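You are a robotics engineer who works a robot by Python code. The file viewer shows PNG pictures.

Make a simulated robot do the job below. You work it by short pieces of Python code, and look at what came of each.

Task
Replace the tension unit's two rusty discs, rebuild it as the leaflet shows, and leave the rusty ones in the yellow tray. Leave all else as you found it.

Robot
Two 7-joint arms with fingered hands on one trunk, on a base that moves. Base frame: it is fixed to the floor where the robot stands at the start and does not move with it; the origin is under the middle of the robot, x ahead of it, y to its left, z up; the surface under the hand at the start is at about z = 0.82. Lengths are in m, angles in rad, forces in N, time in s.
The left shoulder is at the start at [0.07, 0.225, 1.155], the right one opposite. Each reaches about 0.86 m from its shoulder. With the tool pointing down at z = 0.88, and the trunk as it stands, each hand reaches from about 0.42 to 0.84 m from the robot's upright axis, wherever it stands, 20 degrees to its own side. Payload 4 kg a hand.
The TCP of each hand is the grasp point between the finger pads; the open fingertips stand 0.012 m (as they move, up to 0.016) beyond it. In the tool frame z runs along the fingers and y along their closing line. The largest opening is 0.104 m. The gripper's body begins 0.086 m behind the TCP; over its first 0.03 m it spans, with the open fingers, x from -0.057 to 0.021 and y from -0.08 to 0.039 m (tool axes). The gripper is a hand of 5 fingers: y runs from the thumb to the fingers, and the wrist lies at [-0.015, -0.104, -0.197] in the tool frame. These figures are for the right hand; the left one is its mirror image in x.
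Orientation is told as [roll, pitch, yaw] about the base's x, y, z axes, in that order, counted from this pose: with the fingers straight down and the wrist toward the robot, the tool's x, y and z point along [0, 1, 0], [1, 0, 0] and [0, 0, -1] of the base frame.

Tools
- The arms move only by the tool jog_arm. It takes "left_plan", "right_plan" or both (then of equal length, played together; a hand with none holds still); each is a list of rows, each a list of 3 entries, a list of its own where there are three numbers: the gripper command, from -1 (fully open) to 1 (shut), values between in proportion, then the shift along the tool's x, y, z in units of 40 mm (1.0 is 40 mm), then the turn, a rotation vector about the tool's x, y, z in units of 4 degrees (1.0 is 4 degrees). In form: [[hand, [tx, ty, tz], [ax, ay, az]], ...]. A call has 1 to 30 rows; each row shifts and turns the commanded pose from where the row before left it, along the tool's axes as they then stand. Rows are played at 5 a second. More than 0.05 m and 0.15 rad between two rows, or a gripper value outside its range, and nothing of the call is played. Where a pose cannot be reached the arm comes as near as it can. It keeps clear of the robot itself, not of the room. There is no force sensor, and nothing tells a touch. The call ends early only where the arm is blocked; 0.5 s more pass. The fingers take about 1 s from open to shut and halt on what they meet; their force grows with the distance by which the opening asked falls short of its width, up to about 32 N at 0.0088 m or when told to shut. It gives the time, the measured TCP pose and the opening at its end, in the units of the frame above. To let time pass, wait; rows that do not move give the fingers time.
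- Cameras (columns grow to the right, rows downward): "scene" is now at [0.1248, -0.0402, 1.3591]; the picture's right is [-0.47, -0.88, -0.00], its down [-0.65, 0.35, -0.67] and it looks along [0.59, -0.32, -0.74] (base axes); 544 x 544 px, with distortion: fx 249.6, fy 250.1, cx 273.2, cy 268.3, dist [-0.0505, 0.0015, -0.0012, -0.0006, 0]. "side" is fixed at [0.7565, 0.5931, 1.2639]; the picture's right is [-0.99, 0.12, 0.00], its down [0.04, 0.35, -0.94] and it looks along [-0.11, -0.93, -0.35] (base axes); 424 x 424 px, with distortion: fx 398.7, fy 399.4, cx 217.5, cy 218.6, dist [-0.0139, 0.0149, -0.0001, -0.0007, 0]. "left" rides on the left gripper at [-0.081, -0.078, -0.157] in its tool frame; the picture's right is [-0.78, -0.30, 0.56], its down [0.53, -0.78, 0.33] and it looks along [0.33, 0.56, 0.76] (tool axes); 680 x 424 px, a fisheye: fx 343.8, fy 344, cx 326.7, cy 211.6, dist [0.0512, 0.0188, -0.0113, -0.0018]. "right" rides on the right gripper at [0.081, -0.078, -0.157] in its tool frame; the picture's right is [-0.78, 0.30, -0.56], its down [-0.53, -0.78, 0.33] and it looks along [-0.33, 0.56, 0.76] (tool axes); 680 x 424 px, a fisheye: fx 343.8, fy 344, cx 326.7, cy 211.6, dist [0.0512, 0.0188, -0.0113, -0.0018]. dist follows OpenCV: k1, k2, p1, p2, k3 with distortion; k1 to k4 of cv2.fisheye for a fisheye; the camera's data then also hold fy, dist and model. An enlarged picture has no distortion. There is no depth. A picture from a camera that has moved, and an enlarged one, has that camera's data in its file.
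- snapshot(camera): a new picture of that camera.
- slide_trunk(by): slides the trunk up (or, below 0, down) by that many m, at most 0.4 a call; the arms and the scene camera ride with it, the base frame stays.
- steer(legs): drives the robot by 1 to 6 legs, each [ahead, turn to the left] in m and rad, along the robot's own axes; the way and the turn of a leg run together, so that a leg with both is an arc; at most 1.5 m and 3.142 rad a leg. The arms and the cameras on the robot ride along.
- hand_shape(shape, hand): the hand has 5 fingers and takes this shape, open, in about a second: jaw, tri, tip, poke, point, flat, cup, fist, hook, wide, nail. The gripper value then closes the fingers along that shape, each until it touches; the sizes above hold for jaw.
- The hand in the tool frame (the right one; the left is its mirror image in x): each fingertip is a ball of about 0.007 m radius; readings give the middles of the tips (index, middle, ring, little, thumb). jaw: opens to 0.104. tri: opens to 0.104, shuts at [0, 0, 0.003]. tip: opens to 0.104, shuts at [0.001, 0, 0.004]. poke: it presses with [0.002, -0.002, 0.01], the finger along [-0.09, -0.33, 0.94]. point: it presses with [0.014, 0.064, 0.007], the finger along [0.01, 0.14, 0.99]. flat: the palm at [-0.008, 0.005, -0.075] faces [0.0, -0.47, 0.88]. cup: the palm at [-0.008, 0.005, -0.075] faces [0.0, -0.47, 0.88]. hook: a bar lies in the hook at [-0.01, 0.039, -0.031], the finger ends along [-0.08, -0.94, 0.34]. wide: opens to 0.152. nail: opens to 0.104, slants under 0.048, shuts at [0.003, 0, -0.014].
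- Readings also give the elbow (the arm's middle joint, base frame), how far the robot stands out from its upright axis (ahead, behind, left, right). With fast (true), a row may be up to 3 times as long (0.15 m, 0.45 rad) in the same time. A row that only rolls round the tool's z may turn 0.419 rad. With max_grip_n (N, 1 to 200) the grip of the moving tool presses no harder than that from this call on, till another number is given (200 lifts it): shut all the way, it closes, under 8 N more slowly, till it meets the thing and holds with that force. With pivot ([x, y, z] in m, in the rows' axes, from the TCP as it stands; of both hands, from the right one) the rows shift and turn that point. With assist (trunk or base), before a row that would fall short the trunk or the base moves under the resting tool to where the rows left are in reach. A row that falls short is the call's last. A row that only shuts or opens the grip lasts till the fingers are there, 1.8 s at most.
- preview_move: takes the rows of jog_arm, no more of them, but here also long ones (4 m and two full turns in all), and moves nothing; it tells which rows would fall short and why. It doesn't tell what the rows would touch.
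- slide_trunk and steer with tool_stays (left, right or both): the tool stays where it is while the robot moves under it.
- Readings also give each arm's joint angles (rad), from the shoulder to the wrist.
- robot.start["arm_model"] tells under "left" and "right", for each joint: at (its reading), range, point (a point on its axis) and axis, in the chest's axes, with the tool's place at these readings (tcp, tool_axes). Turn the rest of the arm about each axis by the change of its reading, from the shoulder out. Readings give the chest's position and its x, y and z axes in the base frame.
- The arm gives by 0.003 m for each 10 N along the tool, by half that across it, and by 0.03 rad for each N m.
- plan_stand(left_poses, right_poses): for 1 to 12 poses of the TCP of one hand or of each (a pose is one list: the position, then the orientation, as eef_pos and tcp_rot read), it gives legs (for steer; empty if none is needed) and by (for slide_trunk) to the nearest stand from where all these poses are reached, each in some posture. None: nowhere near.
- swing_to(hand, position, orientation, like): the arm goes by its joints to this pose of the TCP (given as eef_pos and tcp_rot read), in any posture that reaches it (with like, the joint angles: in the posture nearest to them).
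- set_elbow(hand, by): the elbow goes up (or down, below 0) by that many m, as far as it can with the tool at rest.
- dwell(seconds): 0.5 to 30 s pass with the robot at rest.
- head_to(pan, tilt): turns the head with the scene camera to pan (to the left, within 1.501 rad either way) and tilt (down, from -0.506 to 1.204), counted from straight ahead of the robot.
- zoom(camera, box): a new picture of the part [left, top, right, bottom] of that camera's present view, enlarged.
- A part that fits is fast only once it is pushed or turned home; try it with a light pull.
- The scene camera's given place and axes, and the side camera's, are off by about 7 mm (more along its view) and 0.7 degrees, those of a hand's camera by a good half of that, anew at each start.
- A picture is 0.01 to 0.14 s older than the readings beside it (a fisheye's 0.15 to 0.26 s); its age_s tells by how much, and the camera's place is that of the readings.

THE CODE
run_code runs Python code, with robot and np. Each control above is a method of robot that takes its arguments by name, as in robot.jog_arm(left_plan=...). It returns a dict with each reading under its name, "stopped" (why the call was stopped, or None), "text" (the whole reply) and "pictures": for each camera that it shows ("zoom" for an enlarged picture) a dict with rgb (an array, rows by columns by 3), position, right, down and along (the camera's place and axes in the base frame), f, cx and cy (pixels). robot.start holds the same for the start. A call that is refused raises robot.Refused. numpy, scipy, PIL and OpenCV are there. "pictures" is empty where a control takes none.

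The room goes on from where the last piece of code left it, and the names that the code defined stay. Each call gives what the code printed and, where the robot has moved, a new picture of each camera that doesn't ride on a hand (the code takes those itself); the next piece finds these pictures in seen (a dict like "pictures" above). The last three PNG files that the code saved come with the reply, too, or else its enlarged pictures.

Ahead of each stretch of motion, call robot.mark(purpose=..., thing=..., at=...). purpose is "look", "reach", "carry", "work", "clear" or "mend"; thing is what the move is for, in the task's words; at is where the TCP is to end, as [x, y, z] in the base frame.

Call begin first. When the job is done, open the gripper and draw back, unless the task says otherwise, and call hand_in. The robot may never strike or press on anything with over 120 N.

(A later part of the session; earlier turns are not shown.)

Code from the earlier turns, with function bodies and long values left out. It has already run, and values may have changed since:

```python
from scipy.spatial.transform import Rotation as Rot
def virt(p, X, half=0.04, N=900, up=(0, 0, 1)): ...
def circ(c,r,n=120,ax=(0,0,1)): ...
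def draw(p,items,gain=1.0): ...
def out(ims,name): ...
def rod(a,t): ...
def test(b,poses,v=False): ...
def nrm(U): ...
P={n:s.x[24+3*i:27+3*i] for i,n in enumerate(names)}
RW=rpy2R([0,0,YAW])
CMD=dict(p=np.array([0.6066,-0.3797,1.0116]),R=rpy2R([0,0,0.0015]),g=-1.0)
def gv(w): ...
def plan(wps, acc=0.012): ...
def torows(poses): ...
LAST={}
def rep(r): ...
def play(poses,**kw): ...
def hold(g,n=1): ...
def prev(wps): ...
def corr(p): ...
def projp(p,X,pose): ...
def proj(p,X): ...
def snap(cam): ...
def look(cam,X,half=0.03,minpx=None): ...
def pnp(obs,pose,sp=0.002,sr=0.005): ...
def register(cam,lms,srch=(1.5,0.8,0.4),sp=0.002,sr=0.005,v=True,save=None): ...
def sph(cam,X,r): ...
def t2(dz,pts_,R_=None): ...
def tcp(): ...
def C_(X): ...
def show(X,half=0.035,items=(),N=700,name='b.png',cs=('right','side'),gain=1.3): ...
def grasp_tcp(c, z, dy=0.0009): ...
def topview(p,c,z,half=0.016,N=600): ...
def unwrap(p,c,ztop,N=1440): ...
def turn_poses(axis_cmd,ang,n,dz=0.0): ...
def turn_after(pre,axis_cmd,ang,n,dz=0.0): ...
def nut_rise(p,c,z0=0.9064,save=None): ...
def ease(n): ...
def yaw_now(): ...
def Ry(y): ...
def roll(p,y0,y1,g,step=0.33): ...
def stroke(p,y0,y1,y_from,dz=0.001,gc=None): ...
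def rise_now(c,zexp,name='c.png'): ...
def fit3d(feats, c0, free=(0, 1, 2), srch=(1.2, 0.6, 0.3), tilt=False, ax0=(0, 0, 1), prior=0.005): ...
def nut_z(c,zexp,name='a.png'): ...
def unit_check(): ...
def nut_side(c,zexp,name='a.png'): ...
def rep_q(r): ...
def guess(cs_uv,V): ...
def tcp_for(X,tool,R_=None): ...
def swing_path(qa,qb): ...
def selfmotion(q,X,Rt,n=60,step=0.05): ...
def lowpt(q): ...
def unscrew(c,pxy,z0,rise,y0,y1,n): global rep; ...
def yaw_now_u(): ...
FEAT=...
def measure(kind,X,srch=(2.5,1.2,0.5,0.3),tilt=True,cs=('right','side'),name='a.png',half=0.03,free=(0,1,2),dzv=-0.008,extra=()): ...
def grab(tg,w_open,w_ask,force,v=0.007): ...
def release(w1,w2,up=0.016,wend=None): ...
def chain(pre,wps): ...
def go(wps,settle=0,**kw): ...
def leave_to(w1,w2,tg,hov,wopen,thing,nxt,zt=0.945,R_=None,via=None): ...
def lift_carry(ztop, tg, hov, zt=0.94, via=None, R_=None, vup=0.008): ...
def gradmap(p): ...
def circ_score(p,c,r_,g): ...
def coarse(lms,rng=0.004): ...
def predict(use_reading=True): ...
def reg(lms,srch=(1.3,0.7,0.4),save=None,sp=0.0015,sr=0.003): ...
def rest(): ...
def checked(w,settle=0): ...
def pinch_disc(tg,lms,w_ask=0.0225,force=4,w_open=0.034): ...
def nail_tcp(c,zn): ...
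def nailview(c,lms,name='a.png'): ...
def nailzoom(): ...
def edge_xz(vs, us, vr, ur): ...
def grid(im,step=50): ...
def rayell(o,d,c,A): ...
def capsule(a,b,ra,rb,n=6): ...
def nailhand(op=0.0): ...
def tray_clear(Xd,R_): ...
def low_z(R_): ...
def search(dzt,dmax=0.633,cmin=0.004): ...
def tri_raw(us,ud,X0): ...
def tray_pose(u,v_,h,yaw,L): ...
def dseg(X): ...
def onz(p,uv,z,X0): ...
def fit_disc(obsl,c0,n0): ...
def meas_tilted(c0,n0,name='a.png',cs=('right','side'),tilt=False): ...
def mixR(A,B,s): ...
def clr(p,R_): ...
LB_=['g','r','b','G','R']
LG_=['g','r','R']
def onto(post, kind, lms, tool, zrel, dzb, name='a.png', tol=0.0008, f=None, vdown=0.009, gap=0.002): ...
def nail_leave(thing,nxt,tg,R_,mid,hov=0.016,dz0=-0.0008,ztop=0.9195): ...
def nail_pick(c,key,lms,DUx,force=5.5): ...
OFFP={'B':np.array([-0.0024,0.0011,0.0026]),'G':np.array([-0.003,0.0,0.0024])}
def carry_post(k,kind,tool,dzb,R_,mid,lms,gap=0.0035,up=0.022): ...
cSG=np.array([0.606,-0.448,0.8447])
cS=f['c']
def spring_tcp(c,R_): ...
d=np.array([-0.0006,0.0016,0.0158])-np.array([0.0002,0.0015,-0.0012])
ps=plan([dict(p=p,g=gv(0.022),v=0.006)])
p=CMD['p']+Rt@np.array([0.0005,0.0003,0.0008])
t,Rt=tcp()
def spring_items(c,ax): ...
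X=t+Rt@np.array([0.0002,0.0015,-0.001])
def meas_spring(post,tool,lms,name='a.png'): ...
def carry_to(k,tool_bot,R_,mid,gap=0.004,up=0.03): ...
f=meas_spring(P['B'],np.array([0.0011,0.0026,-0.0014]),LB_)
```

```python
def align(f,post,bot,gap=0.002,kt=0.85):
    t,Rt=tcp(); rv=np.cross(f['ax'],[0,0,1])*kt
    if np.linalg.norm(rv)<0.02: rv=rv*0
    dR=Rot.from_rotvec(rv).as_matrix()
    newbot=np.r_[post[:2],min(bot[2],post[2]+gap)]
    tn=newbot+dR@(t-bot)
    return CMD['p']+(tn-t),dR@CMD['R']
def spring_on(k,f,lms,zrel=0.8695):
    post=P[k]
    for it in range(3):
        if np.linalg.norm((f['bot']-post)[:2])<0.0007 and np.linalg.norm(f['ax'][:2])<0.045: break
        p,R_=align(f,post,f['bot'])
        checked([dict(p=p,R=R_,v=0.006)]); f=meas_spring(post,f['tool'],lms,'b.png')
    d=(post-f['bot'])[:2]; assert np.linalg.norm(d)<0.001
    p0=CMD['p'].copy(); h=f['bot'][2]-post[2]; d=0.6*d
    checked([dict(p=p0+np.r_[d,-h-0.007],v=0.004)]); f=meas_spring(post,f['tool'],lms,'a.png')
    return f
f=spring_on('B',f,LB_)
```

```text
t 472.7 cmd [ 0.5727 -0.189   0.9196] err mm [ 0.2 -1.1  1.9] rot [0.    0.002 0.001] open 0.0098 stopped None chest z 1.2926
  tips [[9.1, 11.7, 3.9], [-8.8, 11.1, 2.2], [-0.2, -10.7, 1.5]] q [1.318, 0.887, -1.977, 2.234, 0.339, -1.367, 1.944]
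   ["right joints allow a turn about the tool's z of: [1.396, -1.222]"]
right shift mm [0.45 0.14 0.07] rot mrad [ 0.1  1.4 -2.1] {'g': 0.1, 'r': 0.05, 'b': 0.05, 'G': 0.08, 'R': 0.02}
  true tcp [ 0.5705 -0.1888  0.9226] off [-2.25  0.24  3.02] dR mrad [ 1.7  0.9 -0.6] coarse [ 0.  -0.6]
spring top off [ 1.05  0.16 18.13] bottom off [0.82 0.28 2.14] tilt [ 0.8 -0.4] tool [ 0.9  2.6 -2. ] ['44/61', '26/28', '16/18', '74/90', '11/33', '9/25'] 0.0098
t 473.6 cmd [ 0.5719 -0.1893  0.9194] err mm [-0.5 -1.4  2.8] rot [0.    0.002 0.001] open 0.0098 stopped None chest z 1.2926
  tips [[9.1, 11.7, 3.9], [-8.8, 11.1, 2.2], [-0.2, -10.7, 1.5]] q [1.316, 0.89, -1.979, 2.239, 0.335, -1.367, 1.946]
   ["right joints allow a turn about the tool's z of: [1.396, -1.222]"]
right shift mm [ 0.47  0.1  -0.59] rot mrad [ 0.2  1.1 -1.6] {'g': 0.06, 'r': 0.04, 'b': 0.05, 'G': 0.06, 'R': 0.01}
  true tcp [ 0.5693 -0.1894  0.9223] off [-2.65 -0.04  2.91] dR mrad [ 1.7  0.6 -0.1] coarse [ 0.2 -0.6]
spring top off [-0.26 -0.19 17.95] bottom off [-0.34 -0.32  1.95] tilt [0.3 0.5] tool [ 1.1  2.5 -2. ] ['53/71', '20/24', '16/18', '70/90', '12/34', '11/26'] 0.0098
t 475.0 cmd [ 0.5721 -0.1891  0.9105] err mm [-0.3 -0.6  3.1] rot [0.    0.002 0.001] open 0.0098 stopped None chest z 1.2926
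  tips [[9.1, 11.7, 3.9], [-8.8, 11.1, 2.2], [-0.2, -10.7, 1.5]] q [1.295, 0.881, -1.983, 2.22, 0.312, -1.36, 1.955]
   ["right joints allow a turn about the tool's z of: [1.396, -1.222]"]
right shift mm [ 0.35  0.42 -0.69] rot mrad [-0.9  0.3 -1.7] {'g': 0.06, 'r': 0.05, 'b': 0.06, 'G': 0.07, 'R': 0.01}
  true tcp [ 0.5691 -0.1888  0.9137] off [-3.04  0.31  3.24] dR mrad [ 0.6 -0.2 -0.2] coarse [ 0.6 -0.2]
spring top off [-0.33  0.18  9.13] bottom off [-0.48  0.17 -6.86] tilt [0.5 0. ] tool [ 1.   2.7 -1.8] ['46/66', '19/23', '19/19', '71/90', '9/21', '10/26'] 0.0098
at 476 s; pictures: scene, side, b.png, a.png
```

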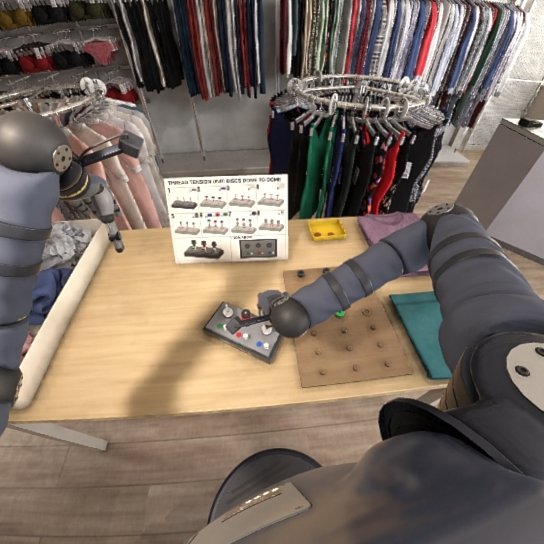

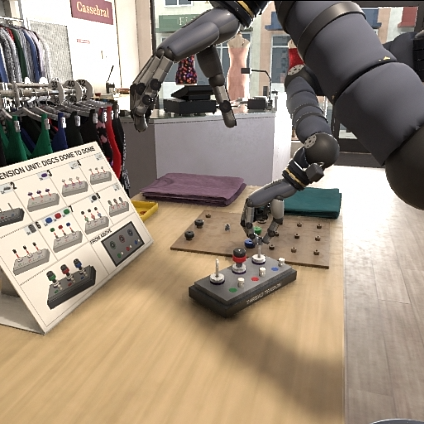

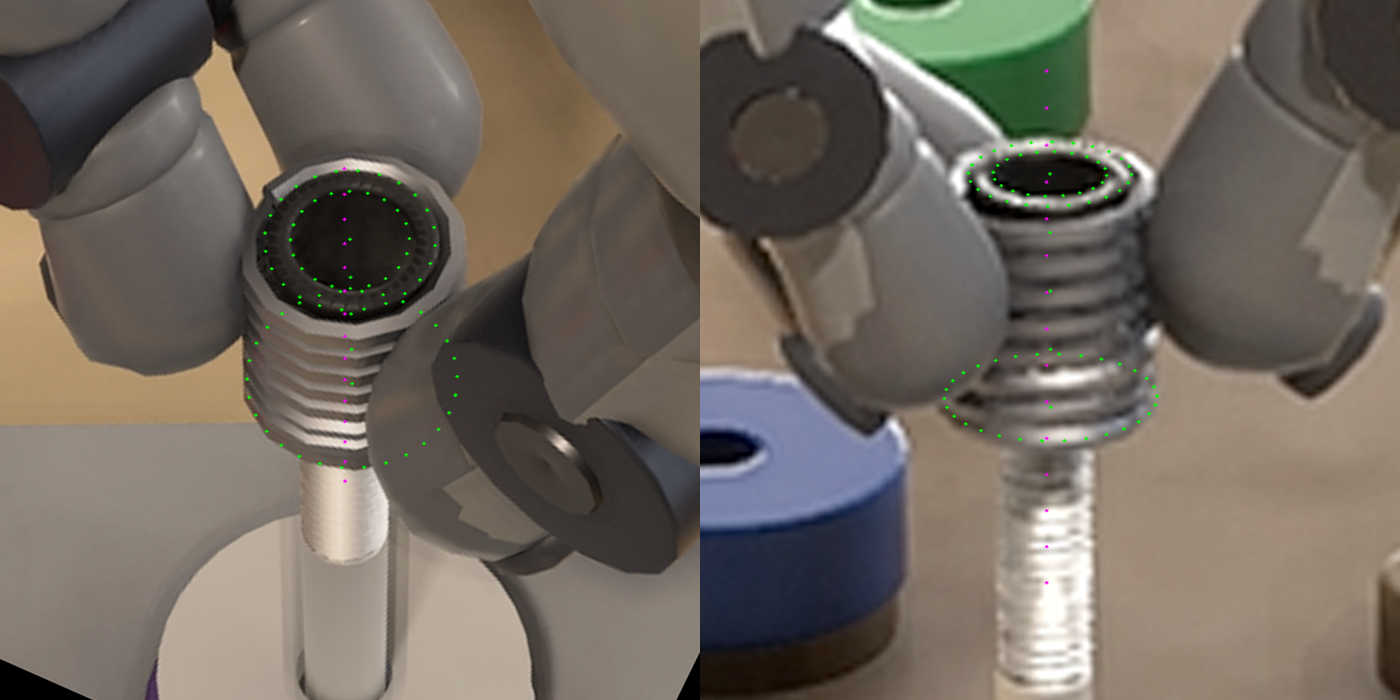

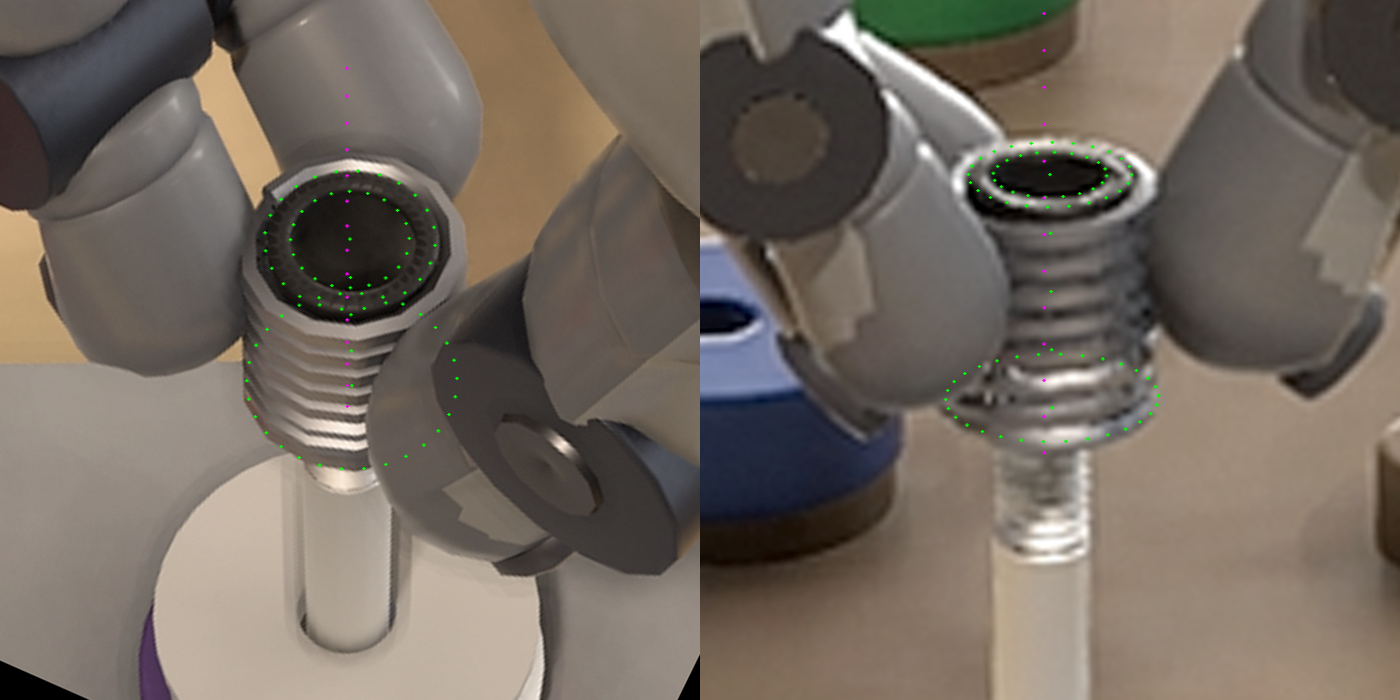

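```python
def spring_down(k,f,lms):
    p0=CMD['p'].copy(); dz=0.8697-f['bot'][2]; d=0.6*(P[k]-(f['bot']+f['c'])/2)[:2]
    checked([dict(p=p0+np.r_[d,dz+0.006],v=0.008),dict(p=p0+np.r_[d,dz],v=0.004)])
    return meas_spring(P[k],f['tool'],lms,'b.png')
def tri_leave(thing,nxt,tg,R_,mid,w1,w2,wopen,hov=0.017,ztop=0.925,off=None):
    p0=CMD['p'].copy(); q=tg-(np.array([-0.003,0.0,0.003]) if off is None else off)
    w=[dict(p=p0+[0,0,0.012],v=0.012,g=gv(w2)),dict(p=np.r_[p0[:2],max(ztop,p0[2]+0.02)+0.006],v=0.025,c=0.012)]+mid+[dict(p=np.r_[q[:2],q[2]+0.05],R=R_,g=gv(wopen),v=0.045,c=0.02),dict(p=q+[0,0,hov],v=0.012)]
    keep=dict(CMD); CMD.update(g=gv(w2)); ps=plan(w); CMD.update(keep)
    pv=robot.preview_move(right_plan=torows(ps[:30]))['text']
    if not pv.startswith('every'): print(pv); raise RuntimeError('reach')
    robot.mark(purpose='clear',thing=thing,at=(p0+[0,0,0.04]).tolist())
    play([(p0,CMD['R'],gv(w1)),(p0,CMD['R'],gv(w2))])
    robot.mark(purpose='reach',thing=nxt,at=tg.tolist())
    play(ps); rest()
f=spring_down('B',f,LB_)
assert abs(f['bot'][2]-0.8697)<0.003
def find_spring(c,name='c.png'):
    p=look('side',c-[0,0,0.008],0.03); out([draw(virt(p,c-[0,0,0.008],0.03,500),[(i,(0,255,0)) for i in spring_items(c,np.array([0,0,1.]))],1.0)],name)
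snap('side'); find_spring(cSG)
```

```text
t 477.0 cmd [ 0.5724 -0.1892  0.8805] err mm [-0.3 -1.7  1.6] rot [0.    0.002 0.001] open 0.0098 stopped None chest z 1.2935
  tips [[9.1, 11.7, 3.9], [-8.8, 11.1, 2.2], [-0.2, -10.7, 1.5]] q [1.239, 0.852, -2.014, 2.147, 0.246, -1.316, 1.991]
   ["right joints allow a turn about the tool's z of: [1.396, -1.222]"]
right shift mm [ 0.24  0.1  -0.06] rot mrad [ 0.3  0.9 -1.4] {'g': 0.07, 'r': 0.03, 'b': 0.05, 'G': 0.07, 'R': 0.02}
  true tcp [ 0.5699 -0.19    0.8833] off [-2.42 -0.72  2.85] dR mrad [1.8 0.4 0.1] coarse [-0.2  0. ]
spring top off [ -0.13  -0.22 -21.25] bottom off [  1.07  -2.33 -37.07] tilt [-4.3  7.6] tool [ 1.5  1.8 -1.9] ['37/51', '21/33', '9/14', '11/25', '24/30', '15/19'] 0.0098
at 478 s; pictures: scene, side, b.png, c.png
```

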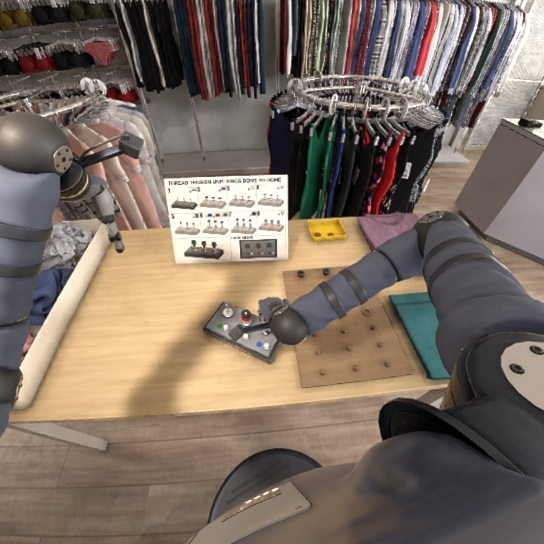

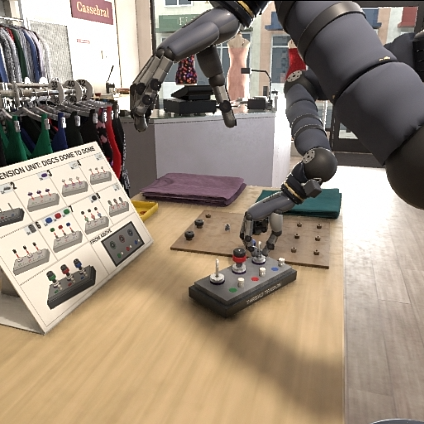

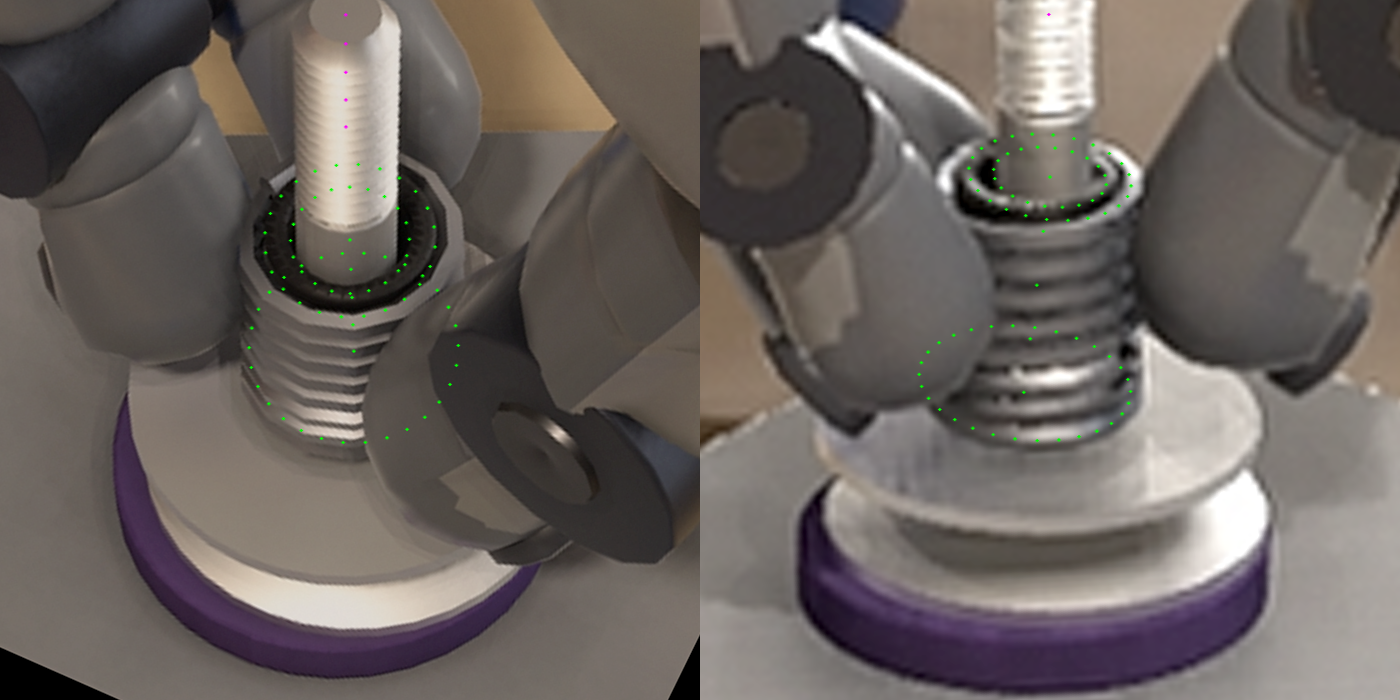

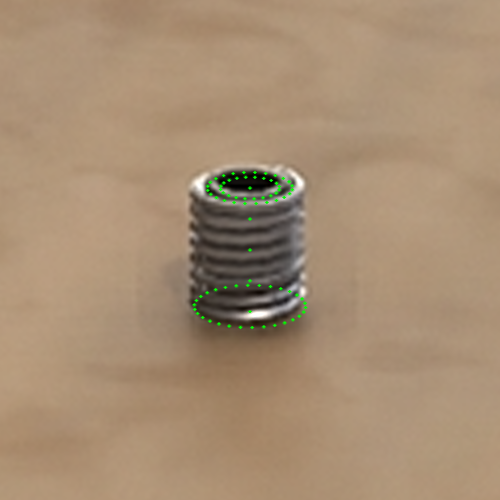

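```python
cSG=np.array([0.6062,-0.4485,0.8447])
tg=spring_tcp(cSG,RW)
tri_leave('spring','spring',tg,RW,[dict(p=[0.585,-0.3,0.925],v=0.045,c=0.05)],0.016,0.022,0.024)
predict(); t,Rt=tcp()
def meas_spring_board(c,name='a.png'):
    F=[];pics={}
    for cam in ('right','side'):
        p=look(cam,c-[0,0,0.006],0.025); pics[cam]=p; F+=FEAT['spring'](p,cam)
    f=fit3d(F[:3],c,srch=(2.0,1.2,0.7,0.4,0.3),free=(0,1)); t,Rt=tcp(); f['tool']=Rt.T@(f['c']-t)
    print('spring',f['c'],'tool',np.round(f['tool']*1000,1),f['q'])
    out([draw(virt(p,f['c']-[0,0,0.006],0.028,640),[(i,(0,255,0)) for i in spring_items(f['c'],f['ax'])],1.2) for p in pics.values()],name); return f
f=meas_spring_board(cSG)
V=show(np.r_[P['B'][:2],0.876],0.03,name='b.png',cs=('side',),gain=1.0,N=600)
```

```text
t 479.0 cmd [ 0.5724 -0.1892  0.8805] err mm [-0.2 -1.9  1.8] rot [0.    0.002 0.001] open 0.0224 stopped None chest z 1.2935
  tips [[9.3, 18.0, 4.2], [-9.0, 16.9, 3.4], [0.3, -17.6, 2.8]] q [1.239, 0.852, -2.014, 2.147, 0.246, -1.316, 1.993]
   ["right joints allow a turn about the tool's z of: [1.396, -1.222]"]
t 482.2 cmd [ 0.6077 -0.4483  0.8572] err mm [-1.8  0.3  1.6] rot [0.    0.001 0.002] open 0.0249 stopped None chest z 1.2975
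  tips [[8.4, 19.4, 4.1], [-8.7, 18.0, 2.4], [1.1, -19.5, 3.2]] q [1.326, 1.316, -2.082, 1.751, 0.405, -0.567, 1.52]
   ["right joints allow a turn about the tool's z of: [2.443, -0.349]"]
spring [ 0.6064 -0.4492  0.8447] tool [-0.5  2.4 15.3] ['46/58', '1/14', '30/30']
at 483 s; pictures: scene, side, a.png, b.png
```

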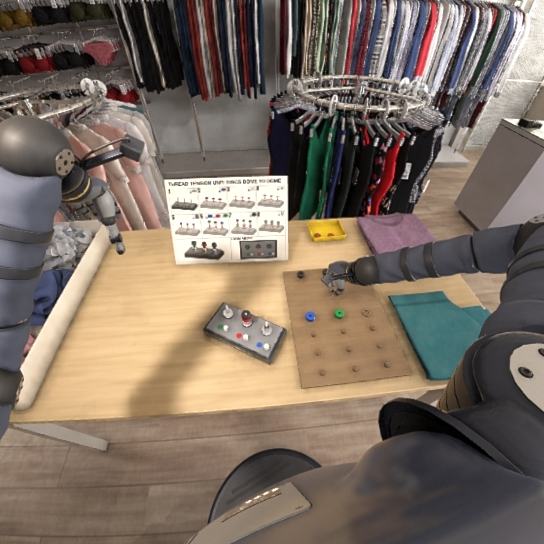

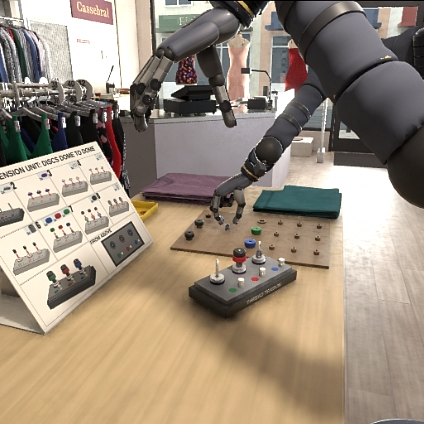

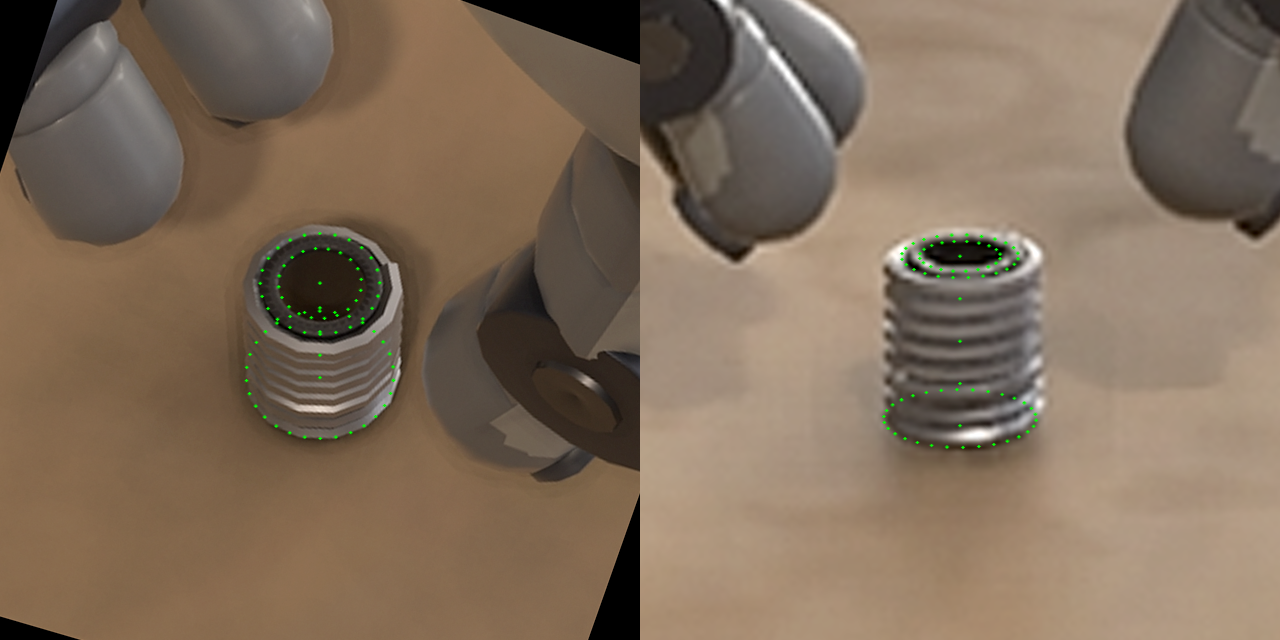

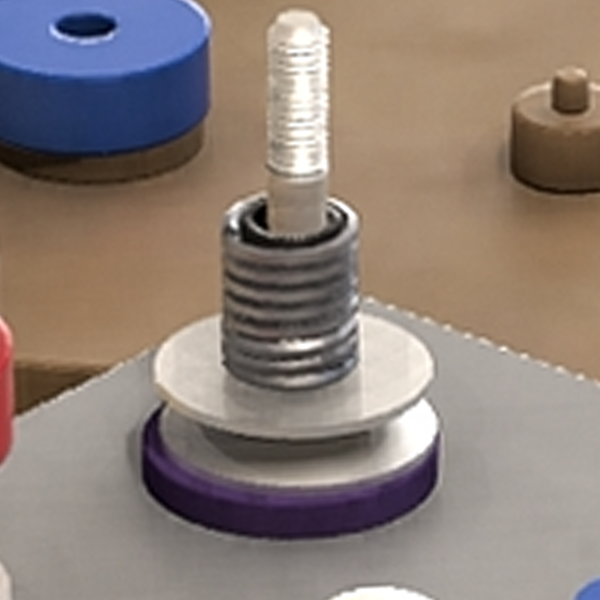

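```python
p=CMD['p']+Rt@(f['tool']-[0,0.0002,0]-np.array([0.0003,0.0018,-0.0018]))
ps=plan([dict(p=p,g=gv(0.022),v=0.006)])
play(ps+[(p,CMD['R'],gv(0.015)),(p,CMD['R'],gv(0.007)),(p,CMD['R'],gv(0.007))],max_grip_n=4); print(LAST['right_opening'])
robot.mark(purpose='carry',thing='spring',at=np.r_[P['G'][:2],0.885].tolist())
checked([dict(p=p+[0,0,0.016],v=0.008)])
predict(); t,Rt=tcp()
X=t+Rt@np.array([0.0008,0.0022,-0.0015])
F=[];pics={}
for c in ('right','side'):
    pp=look(c,X-[0,0,0.006],0.025); pics[c]=pp; F+=FEAT['spring'](pp,c)
f=fit3d(F,X,srch=(1.6,1.0,0.5,0.3),tilt=True); f['tool']=Rt.T@(f['c']-t); f['axt']=Rt.T@f['ax']; print(np.round(f['tool']*1000,1),np.round(np.degrees(f['ax'][:2]),1),f['q'],LAST['right_opening'])
out([draw(virt(pp,f['c']-[0,0,0.008],0.022,700),[(i,(0,255,0)) for i in spring_items(f['c'],f['ax'])],1.2) for pp in pics.values()],'a.png')
```

```text
t 485.5 cmd [ 0.6079 -0.4492  0.8401] err mm [-0.9  0.5  1. ] rot [-0.001  0.     0.001] open 0.0099 stopped None chest z 1.2975
  tips [[8.4, 11.3, 3.9], [-9.1, 11.0, 3.2], [-0.2, -11.1, 1.9]] q [1.269, 1.283, -2.066, 1.705, 0.346, -0.546, 1.585]
   ["right joints allow a turn about the tool's z of: [2.443, -0.524]"]
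0.0099
t 486.6 cmd [ 0.6079 -0.4492  0.8561] err mm [-1.3  0.9  1.6] rot [-0.001  0.     0.001] open 0.01 stopped None chest z 1.2975
  tips [[8.8, 11.1, 2.5], [-9.1, 10.8, 4.0], [-0.2, -11.1, 1.9]] q [1.309, 1.312, -2.066, 1.745, 0.4, -0.567, 1.522]
   ["right joints allow a turn about the tool's z of: [2.443, -0.349]"]
[ 0.9  1.6 -2.9] [ 0.5 -3.7] ['46/53', '33/38', '5/10', '80/90', '7/37', '8/29'] 0.01
at 487 s; pictures: scene, side, a.png
```

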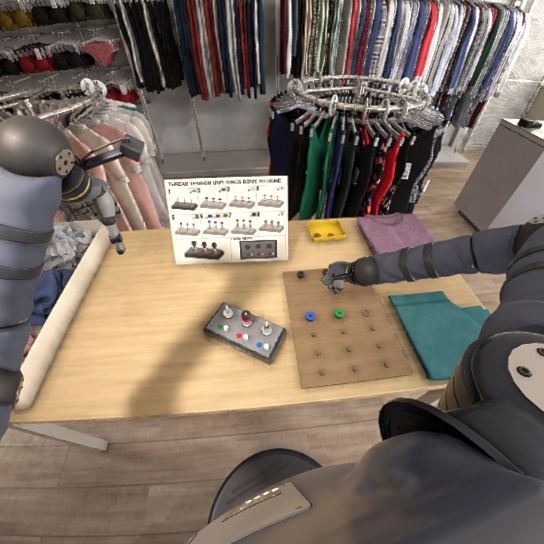

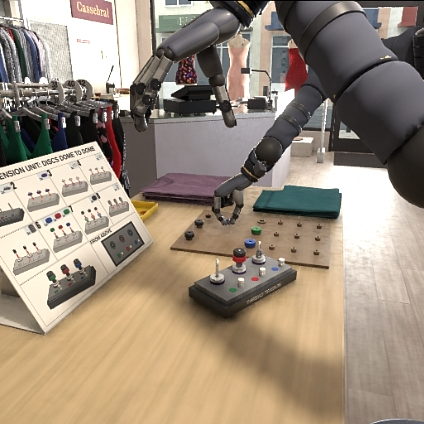

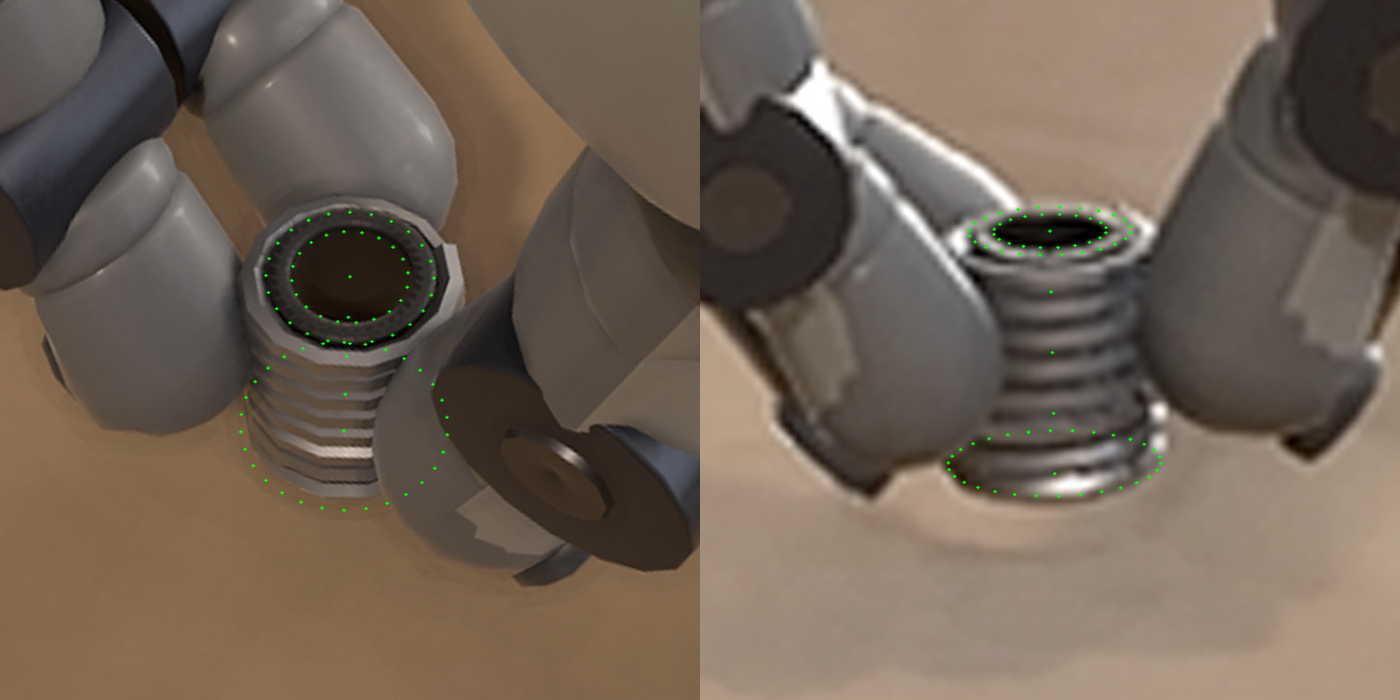

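```python
OFFP['G']=np.array([-0.0028,0.0008,0.002])
carry_to('G',np.array([0.0008,0.0011,0.0135]),RW,[dict(p=[0.665,-0.24,0.94],v=0.04,c=0.06)],gap=0.0035)
f=meas_spring(P['G'],np.array([0.0009,0.0016,-0.0027]),LG_)
```

```text
t 490.6 cmd [ 0.6767 -0.1147  0.9216] err mm [ 1.4 -1.6  2. ] rot [-0.001  0.     0.001] open 0.0099 stopped None chest z 1.2964
  tips [[8.8, 11.1, 2.5], [-9.2, 10.9, 2.6], [2.4, -11.4, 1.6]] q [1.41, 0.539, -1.923, 1.798, 0.641, -1.274, 1.819]
   ["right joints allow a turn about the tool's z of: [1.92, -1.047]"]
right shift mm [-0.8  -0.26 -0.24] rot mrad [ 1.  -3.5 -1.1] {'g': 0.04, 'r': 0.07, 'R': 0.05}
  true tcp [ 0.6756 -0.1159  0.9244] off [-1.13 -1.18  2.85] dR mrad [ 2.5 -4.   0.4] coarse [-0.8  0.4]
spring top off [ 3.01 -2.53 20.1 ] bottom off [ 2.62 -2.61  4.1 ] tilt [1.4 0.3] tool [ 0.6  2.5 -2.2] ['52/67', '5/20', '14/19', '78/90', '7/24', '7/30'] 0.0099
at 491 s; pictures: scene, side, a.png
```

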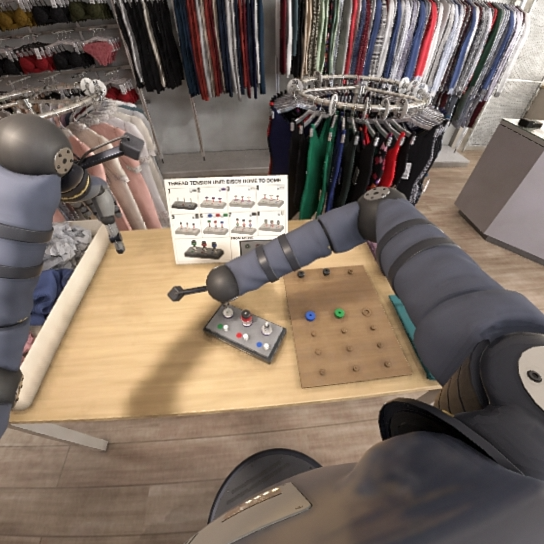

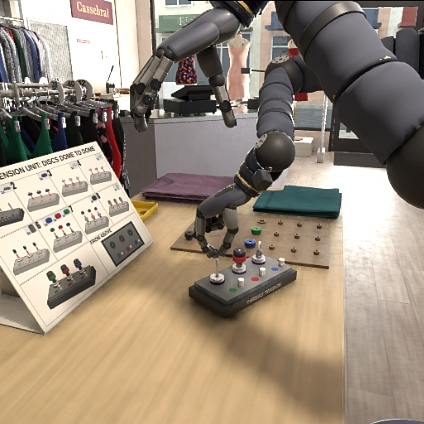

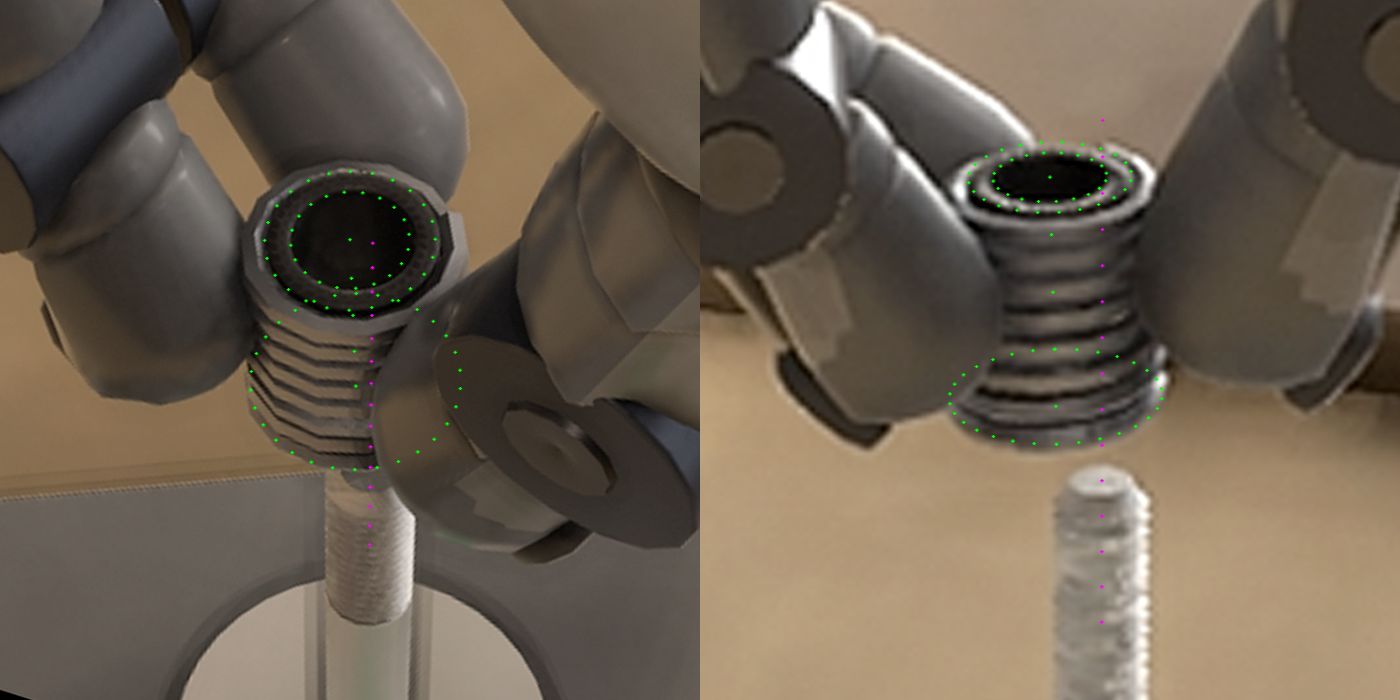

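```python
f=spring_on('G',f,LG_)
assert f['bot'][2]<P['G'][2]-0.004 and np.linalg.norm((f['bot']-P['G'])[:2])<0.0015
f=spring_down('G',f,LG_)
cCB=np.array([0.5629,-0.3328,0.8432]); cCG=np.array([0.529,-0.416,0.8432])
snap('side'); V=show(np.array([0.546,-0.374,0.84]),0.06,name='c.png',cs=('side',),gain=1.0,N=600,items=[circ(cCB,.0035,12),circ(cCG,.0035,12)])
```

```text
t 491.8 cmd [ 0.6738 -0.1121  0.9194] err mm [ 0.9 -0.1  1.9] rot [0.002 0.001 0.001] open 0.0099 stopped None chest z 1.2964
  tips [[8.8, 11.1, 2.5], [-9.2, 10.9, 2.6], [2.4, -11.4, 1.6]] q [1.396, 0.536, -1.925, 1.815, 0.602, -1.285, 1.852]
   ["right joints allow a turn about the tool's z of: [1.745, -1.047]"]
right shift mm [-0.44 -0.36 -0.29] rot mrad [ 1.2 -3.  -1.1] {'g': 0.04, 'r': 0.07, 'R': 0.05}
  true tcp [ 0.6722 -0.1114  0.9221] off [-1.59  0.73  2.66] dR mrad [ 2.7 -3.5  0.4] coarse [ 0.4 -1. ]
spring top off [-0.62  2.11 17.96] bottom off [-1.03  2.41  1.97] tilt [ 1.4 -1.1] tool [ 0.7  2.3 -2.4] ['38/59', '22/30', '15/18', '67/90', '15/23', '4/29'] 0.0099
t 493.3 cmd [ 0.6745 -0.1143  0.9194] err mm [ 0.2 -0.9  1.3] rot [-0.001  0.001  0.002] open 0.0099 stopped None chest z 1.2964
  tips [[8.8, 11.1, 2.5], [-9.2, 10.9, 2.6], [2.4, -11.4, 1.6]] q [1.395, 0.538, -1.934, 1.826, 0.572, -1.306, 1.864]
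   ["right joints allow a turn about the tool's z of: [1.745, -1.222]"]
right shift mm [-0.38 -0.11  0.24] rot mrad [ 0.3 -2.2 -1.7] {'g': 0.01, 'r': 0.02, 'R': 0.02}
  true tcp [ 0.6718 -0.1153  0.9221] off [-2.73 -1.    2.71] dR mrad [ 1.8 -2.7 -0.2] coarse [0.6 0.8]
spring top off [-1.08 -1.68 18.11] bottom off [-1.25 -1.57  2.11] tilt [ 0.6 -0.4] tool [ 0.8  2.3 -2.5] ['31/54', '23/32', '11/14', '61/90', '15/24', '10/30'] 0.0099
t 494.3 cmd [ 0.6758 -0.1128  0.9193] err mm [-0.5 -0.6  1.9] rot [-0.001  0.001  0.002] open 0.0099 stopped None chest z 1.2964
  tips [[8.8, 11.1, 2.5], [-9.2, 10.9, 2.6], [2.4, -11.4, 1.6]] q [1.393, 0.531, -1.932, 1.82, 0.574, -1.306, 1.864]
   ["right joints allow a turn about the tool's z of: [1.745, -1.222]"]
right shift mm [-0.49 -0.13 -0.18] rot mrad [ 0.5 -3.2 -1.4] {'g': 0.02, 'r': 0.04, 'R': 0.03}
  true tcp [ 0.6728 -0.1136  0.9221] off [-2.98 -0.86  2.85] dR mrad [ 2.  -3.7  0.1] coarse [0.2 0.2]
spring top off [ 0.01 -0.22 17.79] bottom off [-0.   -0.17  1.79] tilt [ 0.  -0.2] tool [ 0.6  2.4 -2.1] ['37/53', '22/31', '14/19', '65/90', '15/25', '7/27'] 0.0099
t 495.8 cmd [ 0.6758 -0.1127  0.9105] err mm [-1.3 -1.   1.6] rot [-0.001  0.001  0.002] open 0.0099 stopped None chest z 1.2964
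  tips [[8.8, 11.1, 2.5], [-9.2, 10.9, 2.6], [2.4, -11.4, 1.6]] q [1.375, 0.525, -1.936, 1.805, 0.559, -1.299, 1.869]
   ["right joints allow a turn about the tool's z of: [1.745, -1.222]"]
right shift mm [-0.53 -0.32  0.14] rot mrad [ 1.2 -2.9 -1.6] {'g': 0.05, 'r': 0.09, 'R': 0.06}
  true tcp [ 0.6726 -0.1135  0.9135] off [-3.13 -0.79  3.05] dR mrad [ 2.7 -3.4 -0.1] coarse [-0.4  0. ]
spring top off [-0.15  0.08  9.42] bottom off [-0.22  0.23 -6.58] tilt [ 0.2 -0.6] tool [ 0.7  2.4 -2.4] ['34/60', '21/33', '10/18', '63/90', '28/34', '6/23'] 0.0099
t 497.7 cmd [ 0.6759 -0.1128  0.8802] err mm [ 0.2 -2.2  3.2] rot [-0.001  0.001  0.002] open 0.0099 stopped None chest z 1.2937
  tips [[8.8, 11.1, 2.5], [-9.2, 10.9, 2.6], [2.4, -11.4, 1.6]] q [1.333, 0.501, -1.969, 1.745, 0.513, -1.253, 1.899]
   ["right joints allow a turn about the tool's z of: [1.92, -1.222]"]
right shift mm [-0.42 -0.25 -0.47] rot mrad [ 0.6 -2.7 -1.4] {'g': 0.04, 'r': 0.06, 'R': 0.04}
  true tcp [ 0.6732 -0.1139  0.8839] off [-2.63 -1.16  3.67] dR mrad [ 2.1 -3.2  0.1] coarse [ 0.2 -0.6]
spring top off [ -0.08   0.42 -19.98] bottom off [  1.13  -0.48 -35.91] tilt [-4.3  3.2] tool [ 1.4  1.7 -2.7] ['39/54', '29/35', '20/20', '20/35', '12/29', '9/18'] 0.0099
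at 498 s; pictures: scene, side, a.png, b.png, c.png
```

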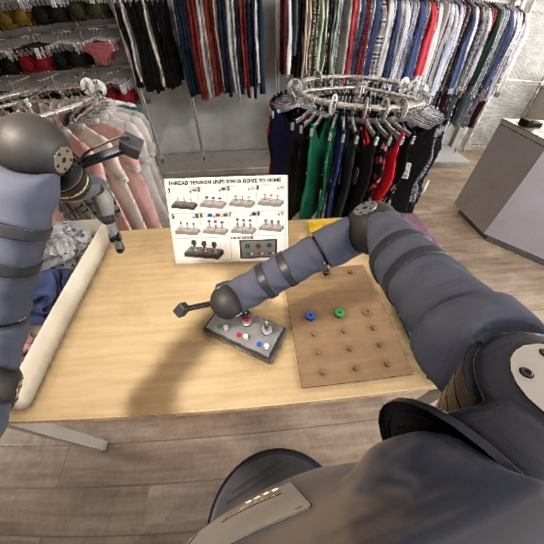

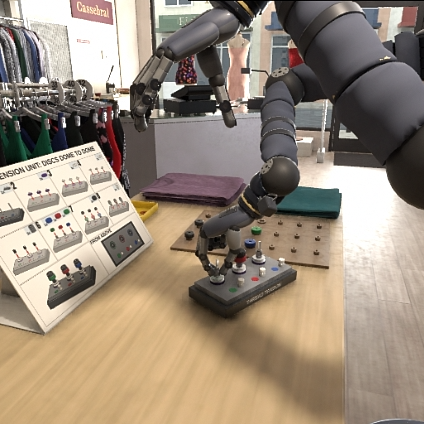

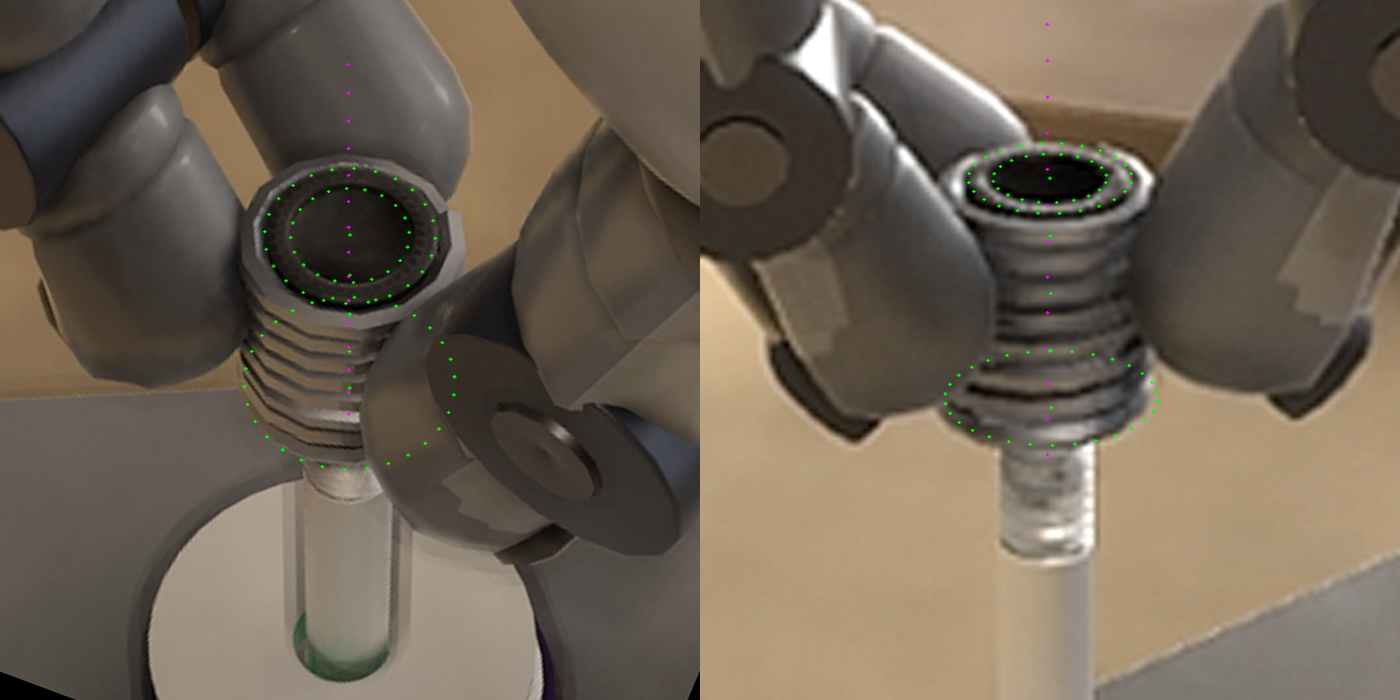

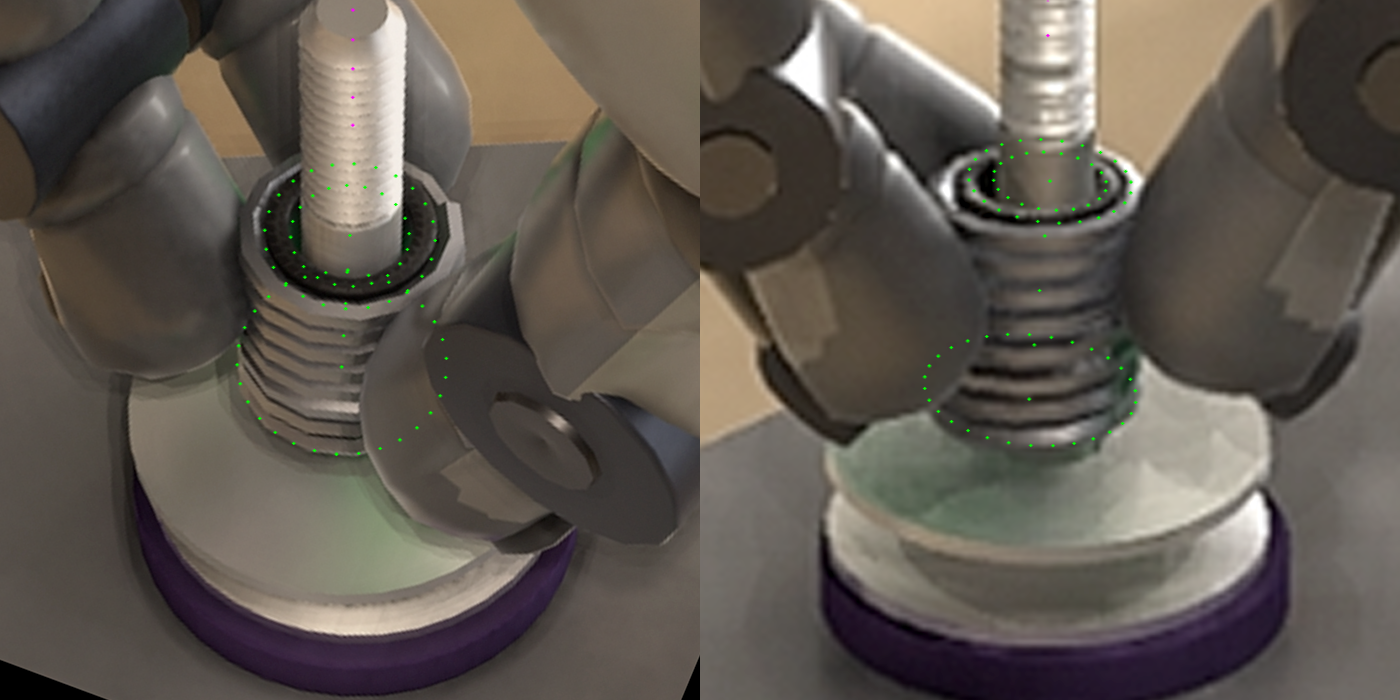

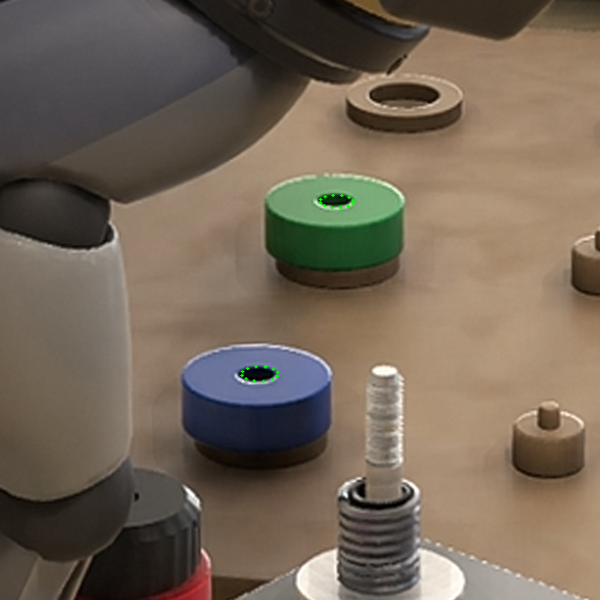

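```python
def part_tcp(c,R_,z): return np.r_[c[:2]-R_[:2,:2]@np.array([0.0003,0.0009]),z]
tg=part_tcp(cCB,RW,0.8423)
tri_leave('spring','blue cap',tg,RW,[dict(p=[0.63,-0.23,0.94],v=0.045,c=0.05)],0.016,0.022,0.039,ztop=0.93)
reg(['capB','C1','C1p']); t,Rt=tcp()
f=measure('cap',cCB,tilt=False,name='a.png',half=0.04,dzv=0.0)
V=show(np.r_[P['G'][:2],0.876],0.03,name='b.png',cs=('side',),gain=1.0,N=600)
```

```text
t 499.9 cmd [ 0.6759 -0.1128  0.8802] err mm [ 0.3 -2.3  3.4] rot [-0.001  0.001  0.002] open 0.0232 stopped None chest z 1.2937
  tips [[9.2, 18.3, 3.6], [-9.7, 17.7, 3.5], [0.0, -19.2, 2.4]] q [1.333, 0.501, -1.967, 1.747, 0.513, -1.255, 1.899]
   ["right joints allow a turn about the tool's z of: [1.92, -1.222]"]
t 503.1 cmd [ 0.565  -0.3329  0.8563] err mm [-0.1  0.7  1.4] rot [ 0.003 -0.006  0.001] open 0.0395 stopped None chest z 1.2971
  tips [[8.9, 27.2, 3.9], [-8.1, 26.2, 3.7], [0.2, -27.4, 2.8]] q [1.278, 1.197, -2.11, 2.047, 0.197, -0.932, 1.824]
   ["right joints allow a turn about the tool's z of: [1.92, -0.873]"]
right shift mm [-0.03 -0.19 -0.5 ] rot mrad [-0.   0.5 -1.1] {'capB': 0.01, 'C1': 0.08, 'C1p': 0.1}
  true tcp [ 0.5628 -0.3313  0.8586] off [-2.2   1.6   2.29] dR mrad [ 1.5 -0.   0.4] coarse [-0.2 -1.6]
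cap at [ 0.5631 -0.3329  0.843 ] tilt deg [0. 0.] in tool mm [-1.5  0.7 15.6] ['16/31', '89/90', '29/31', '3/35', '55/90', '28/34']
at 504 s; pictures: scene, side, a.png, b.png
```

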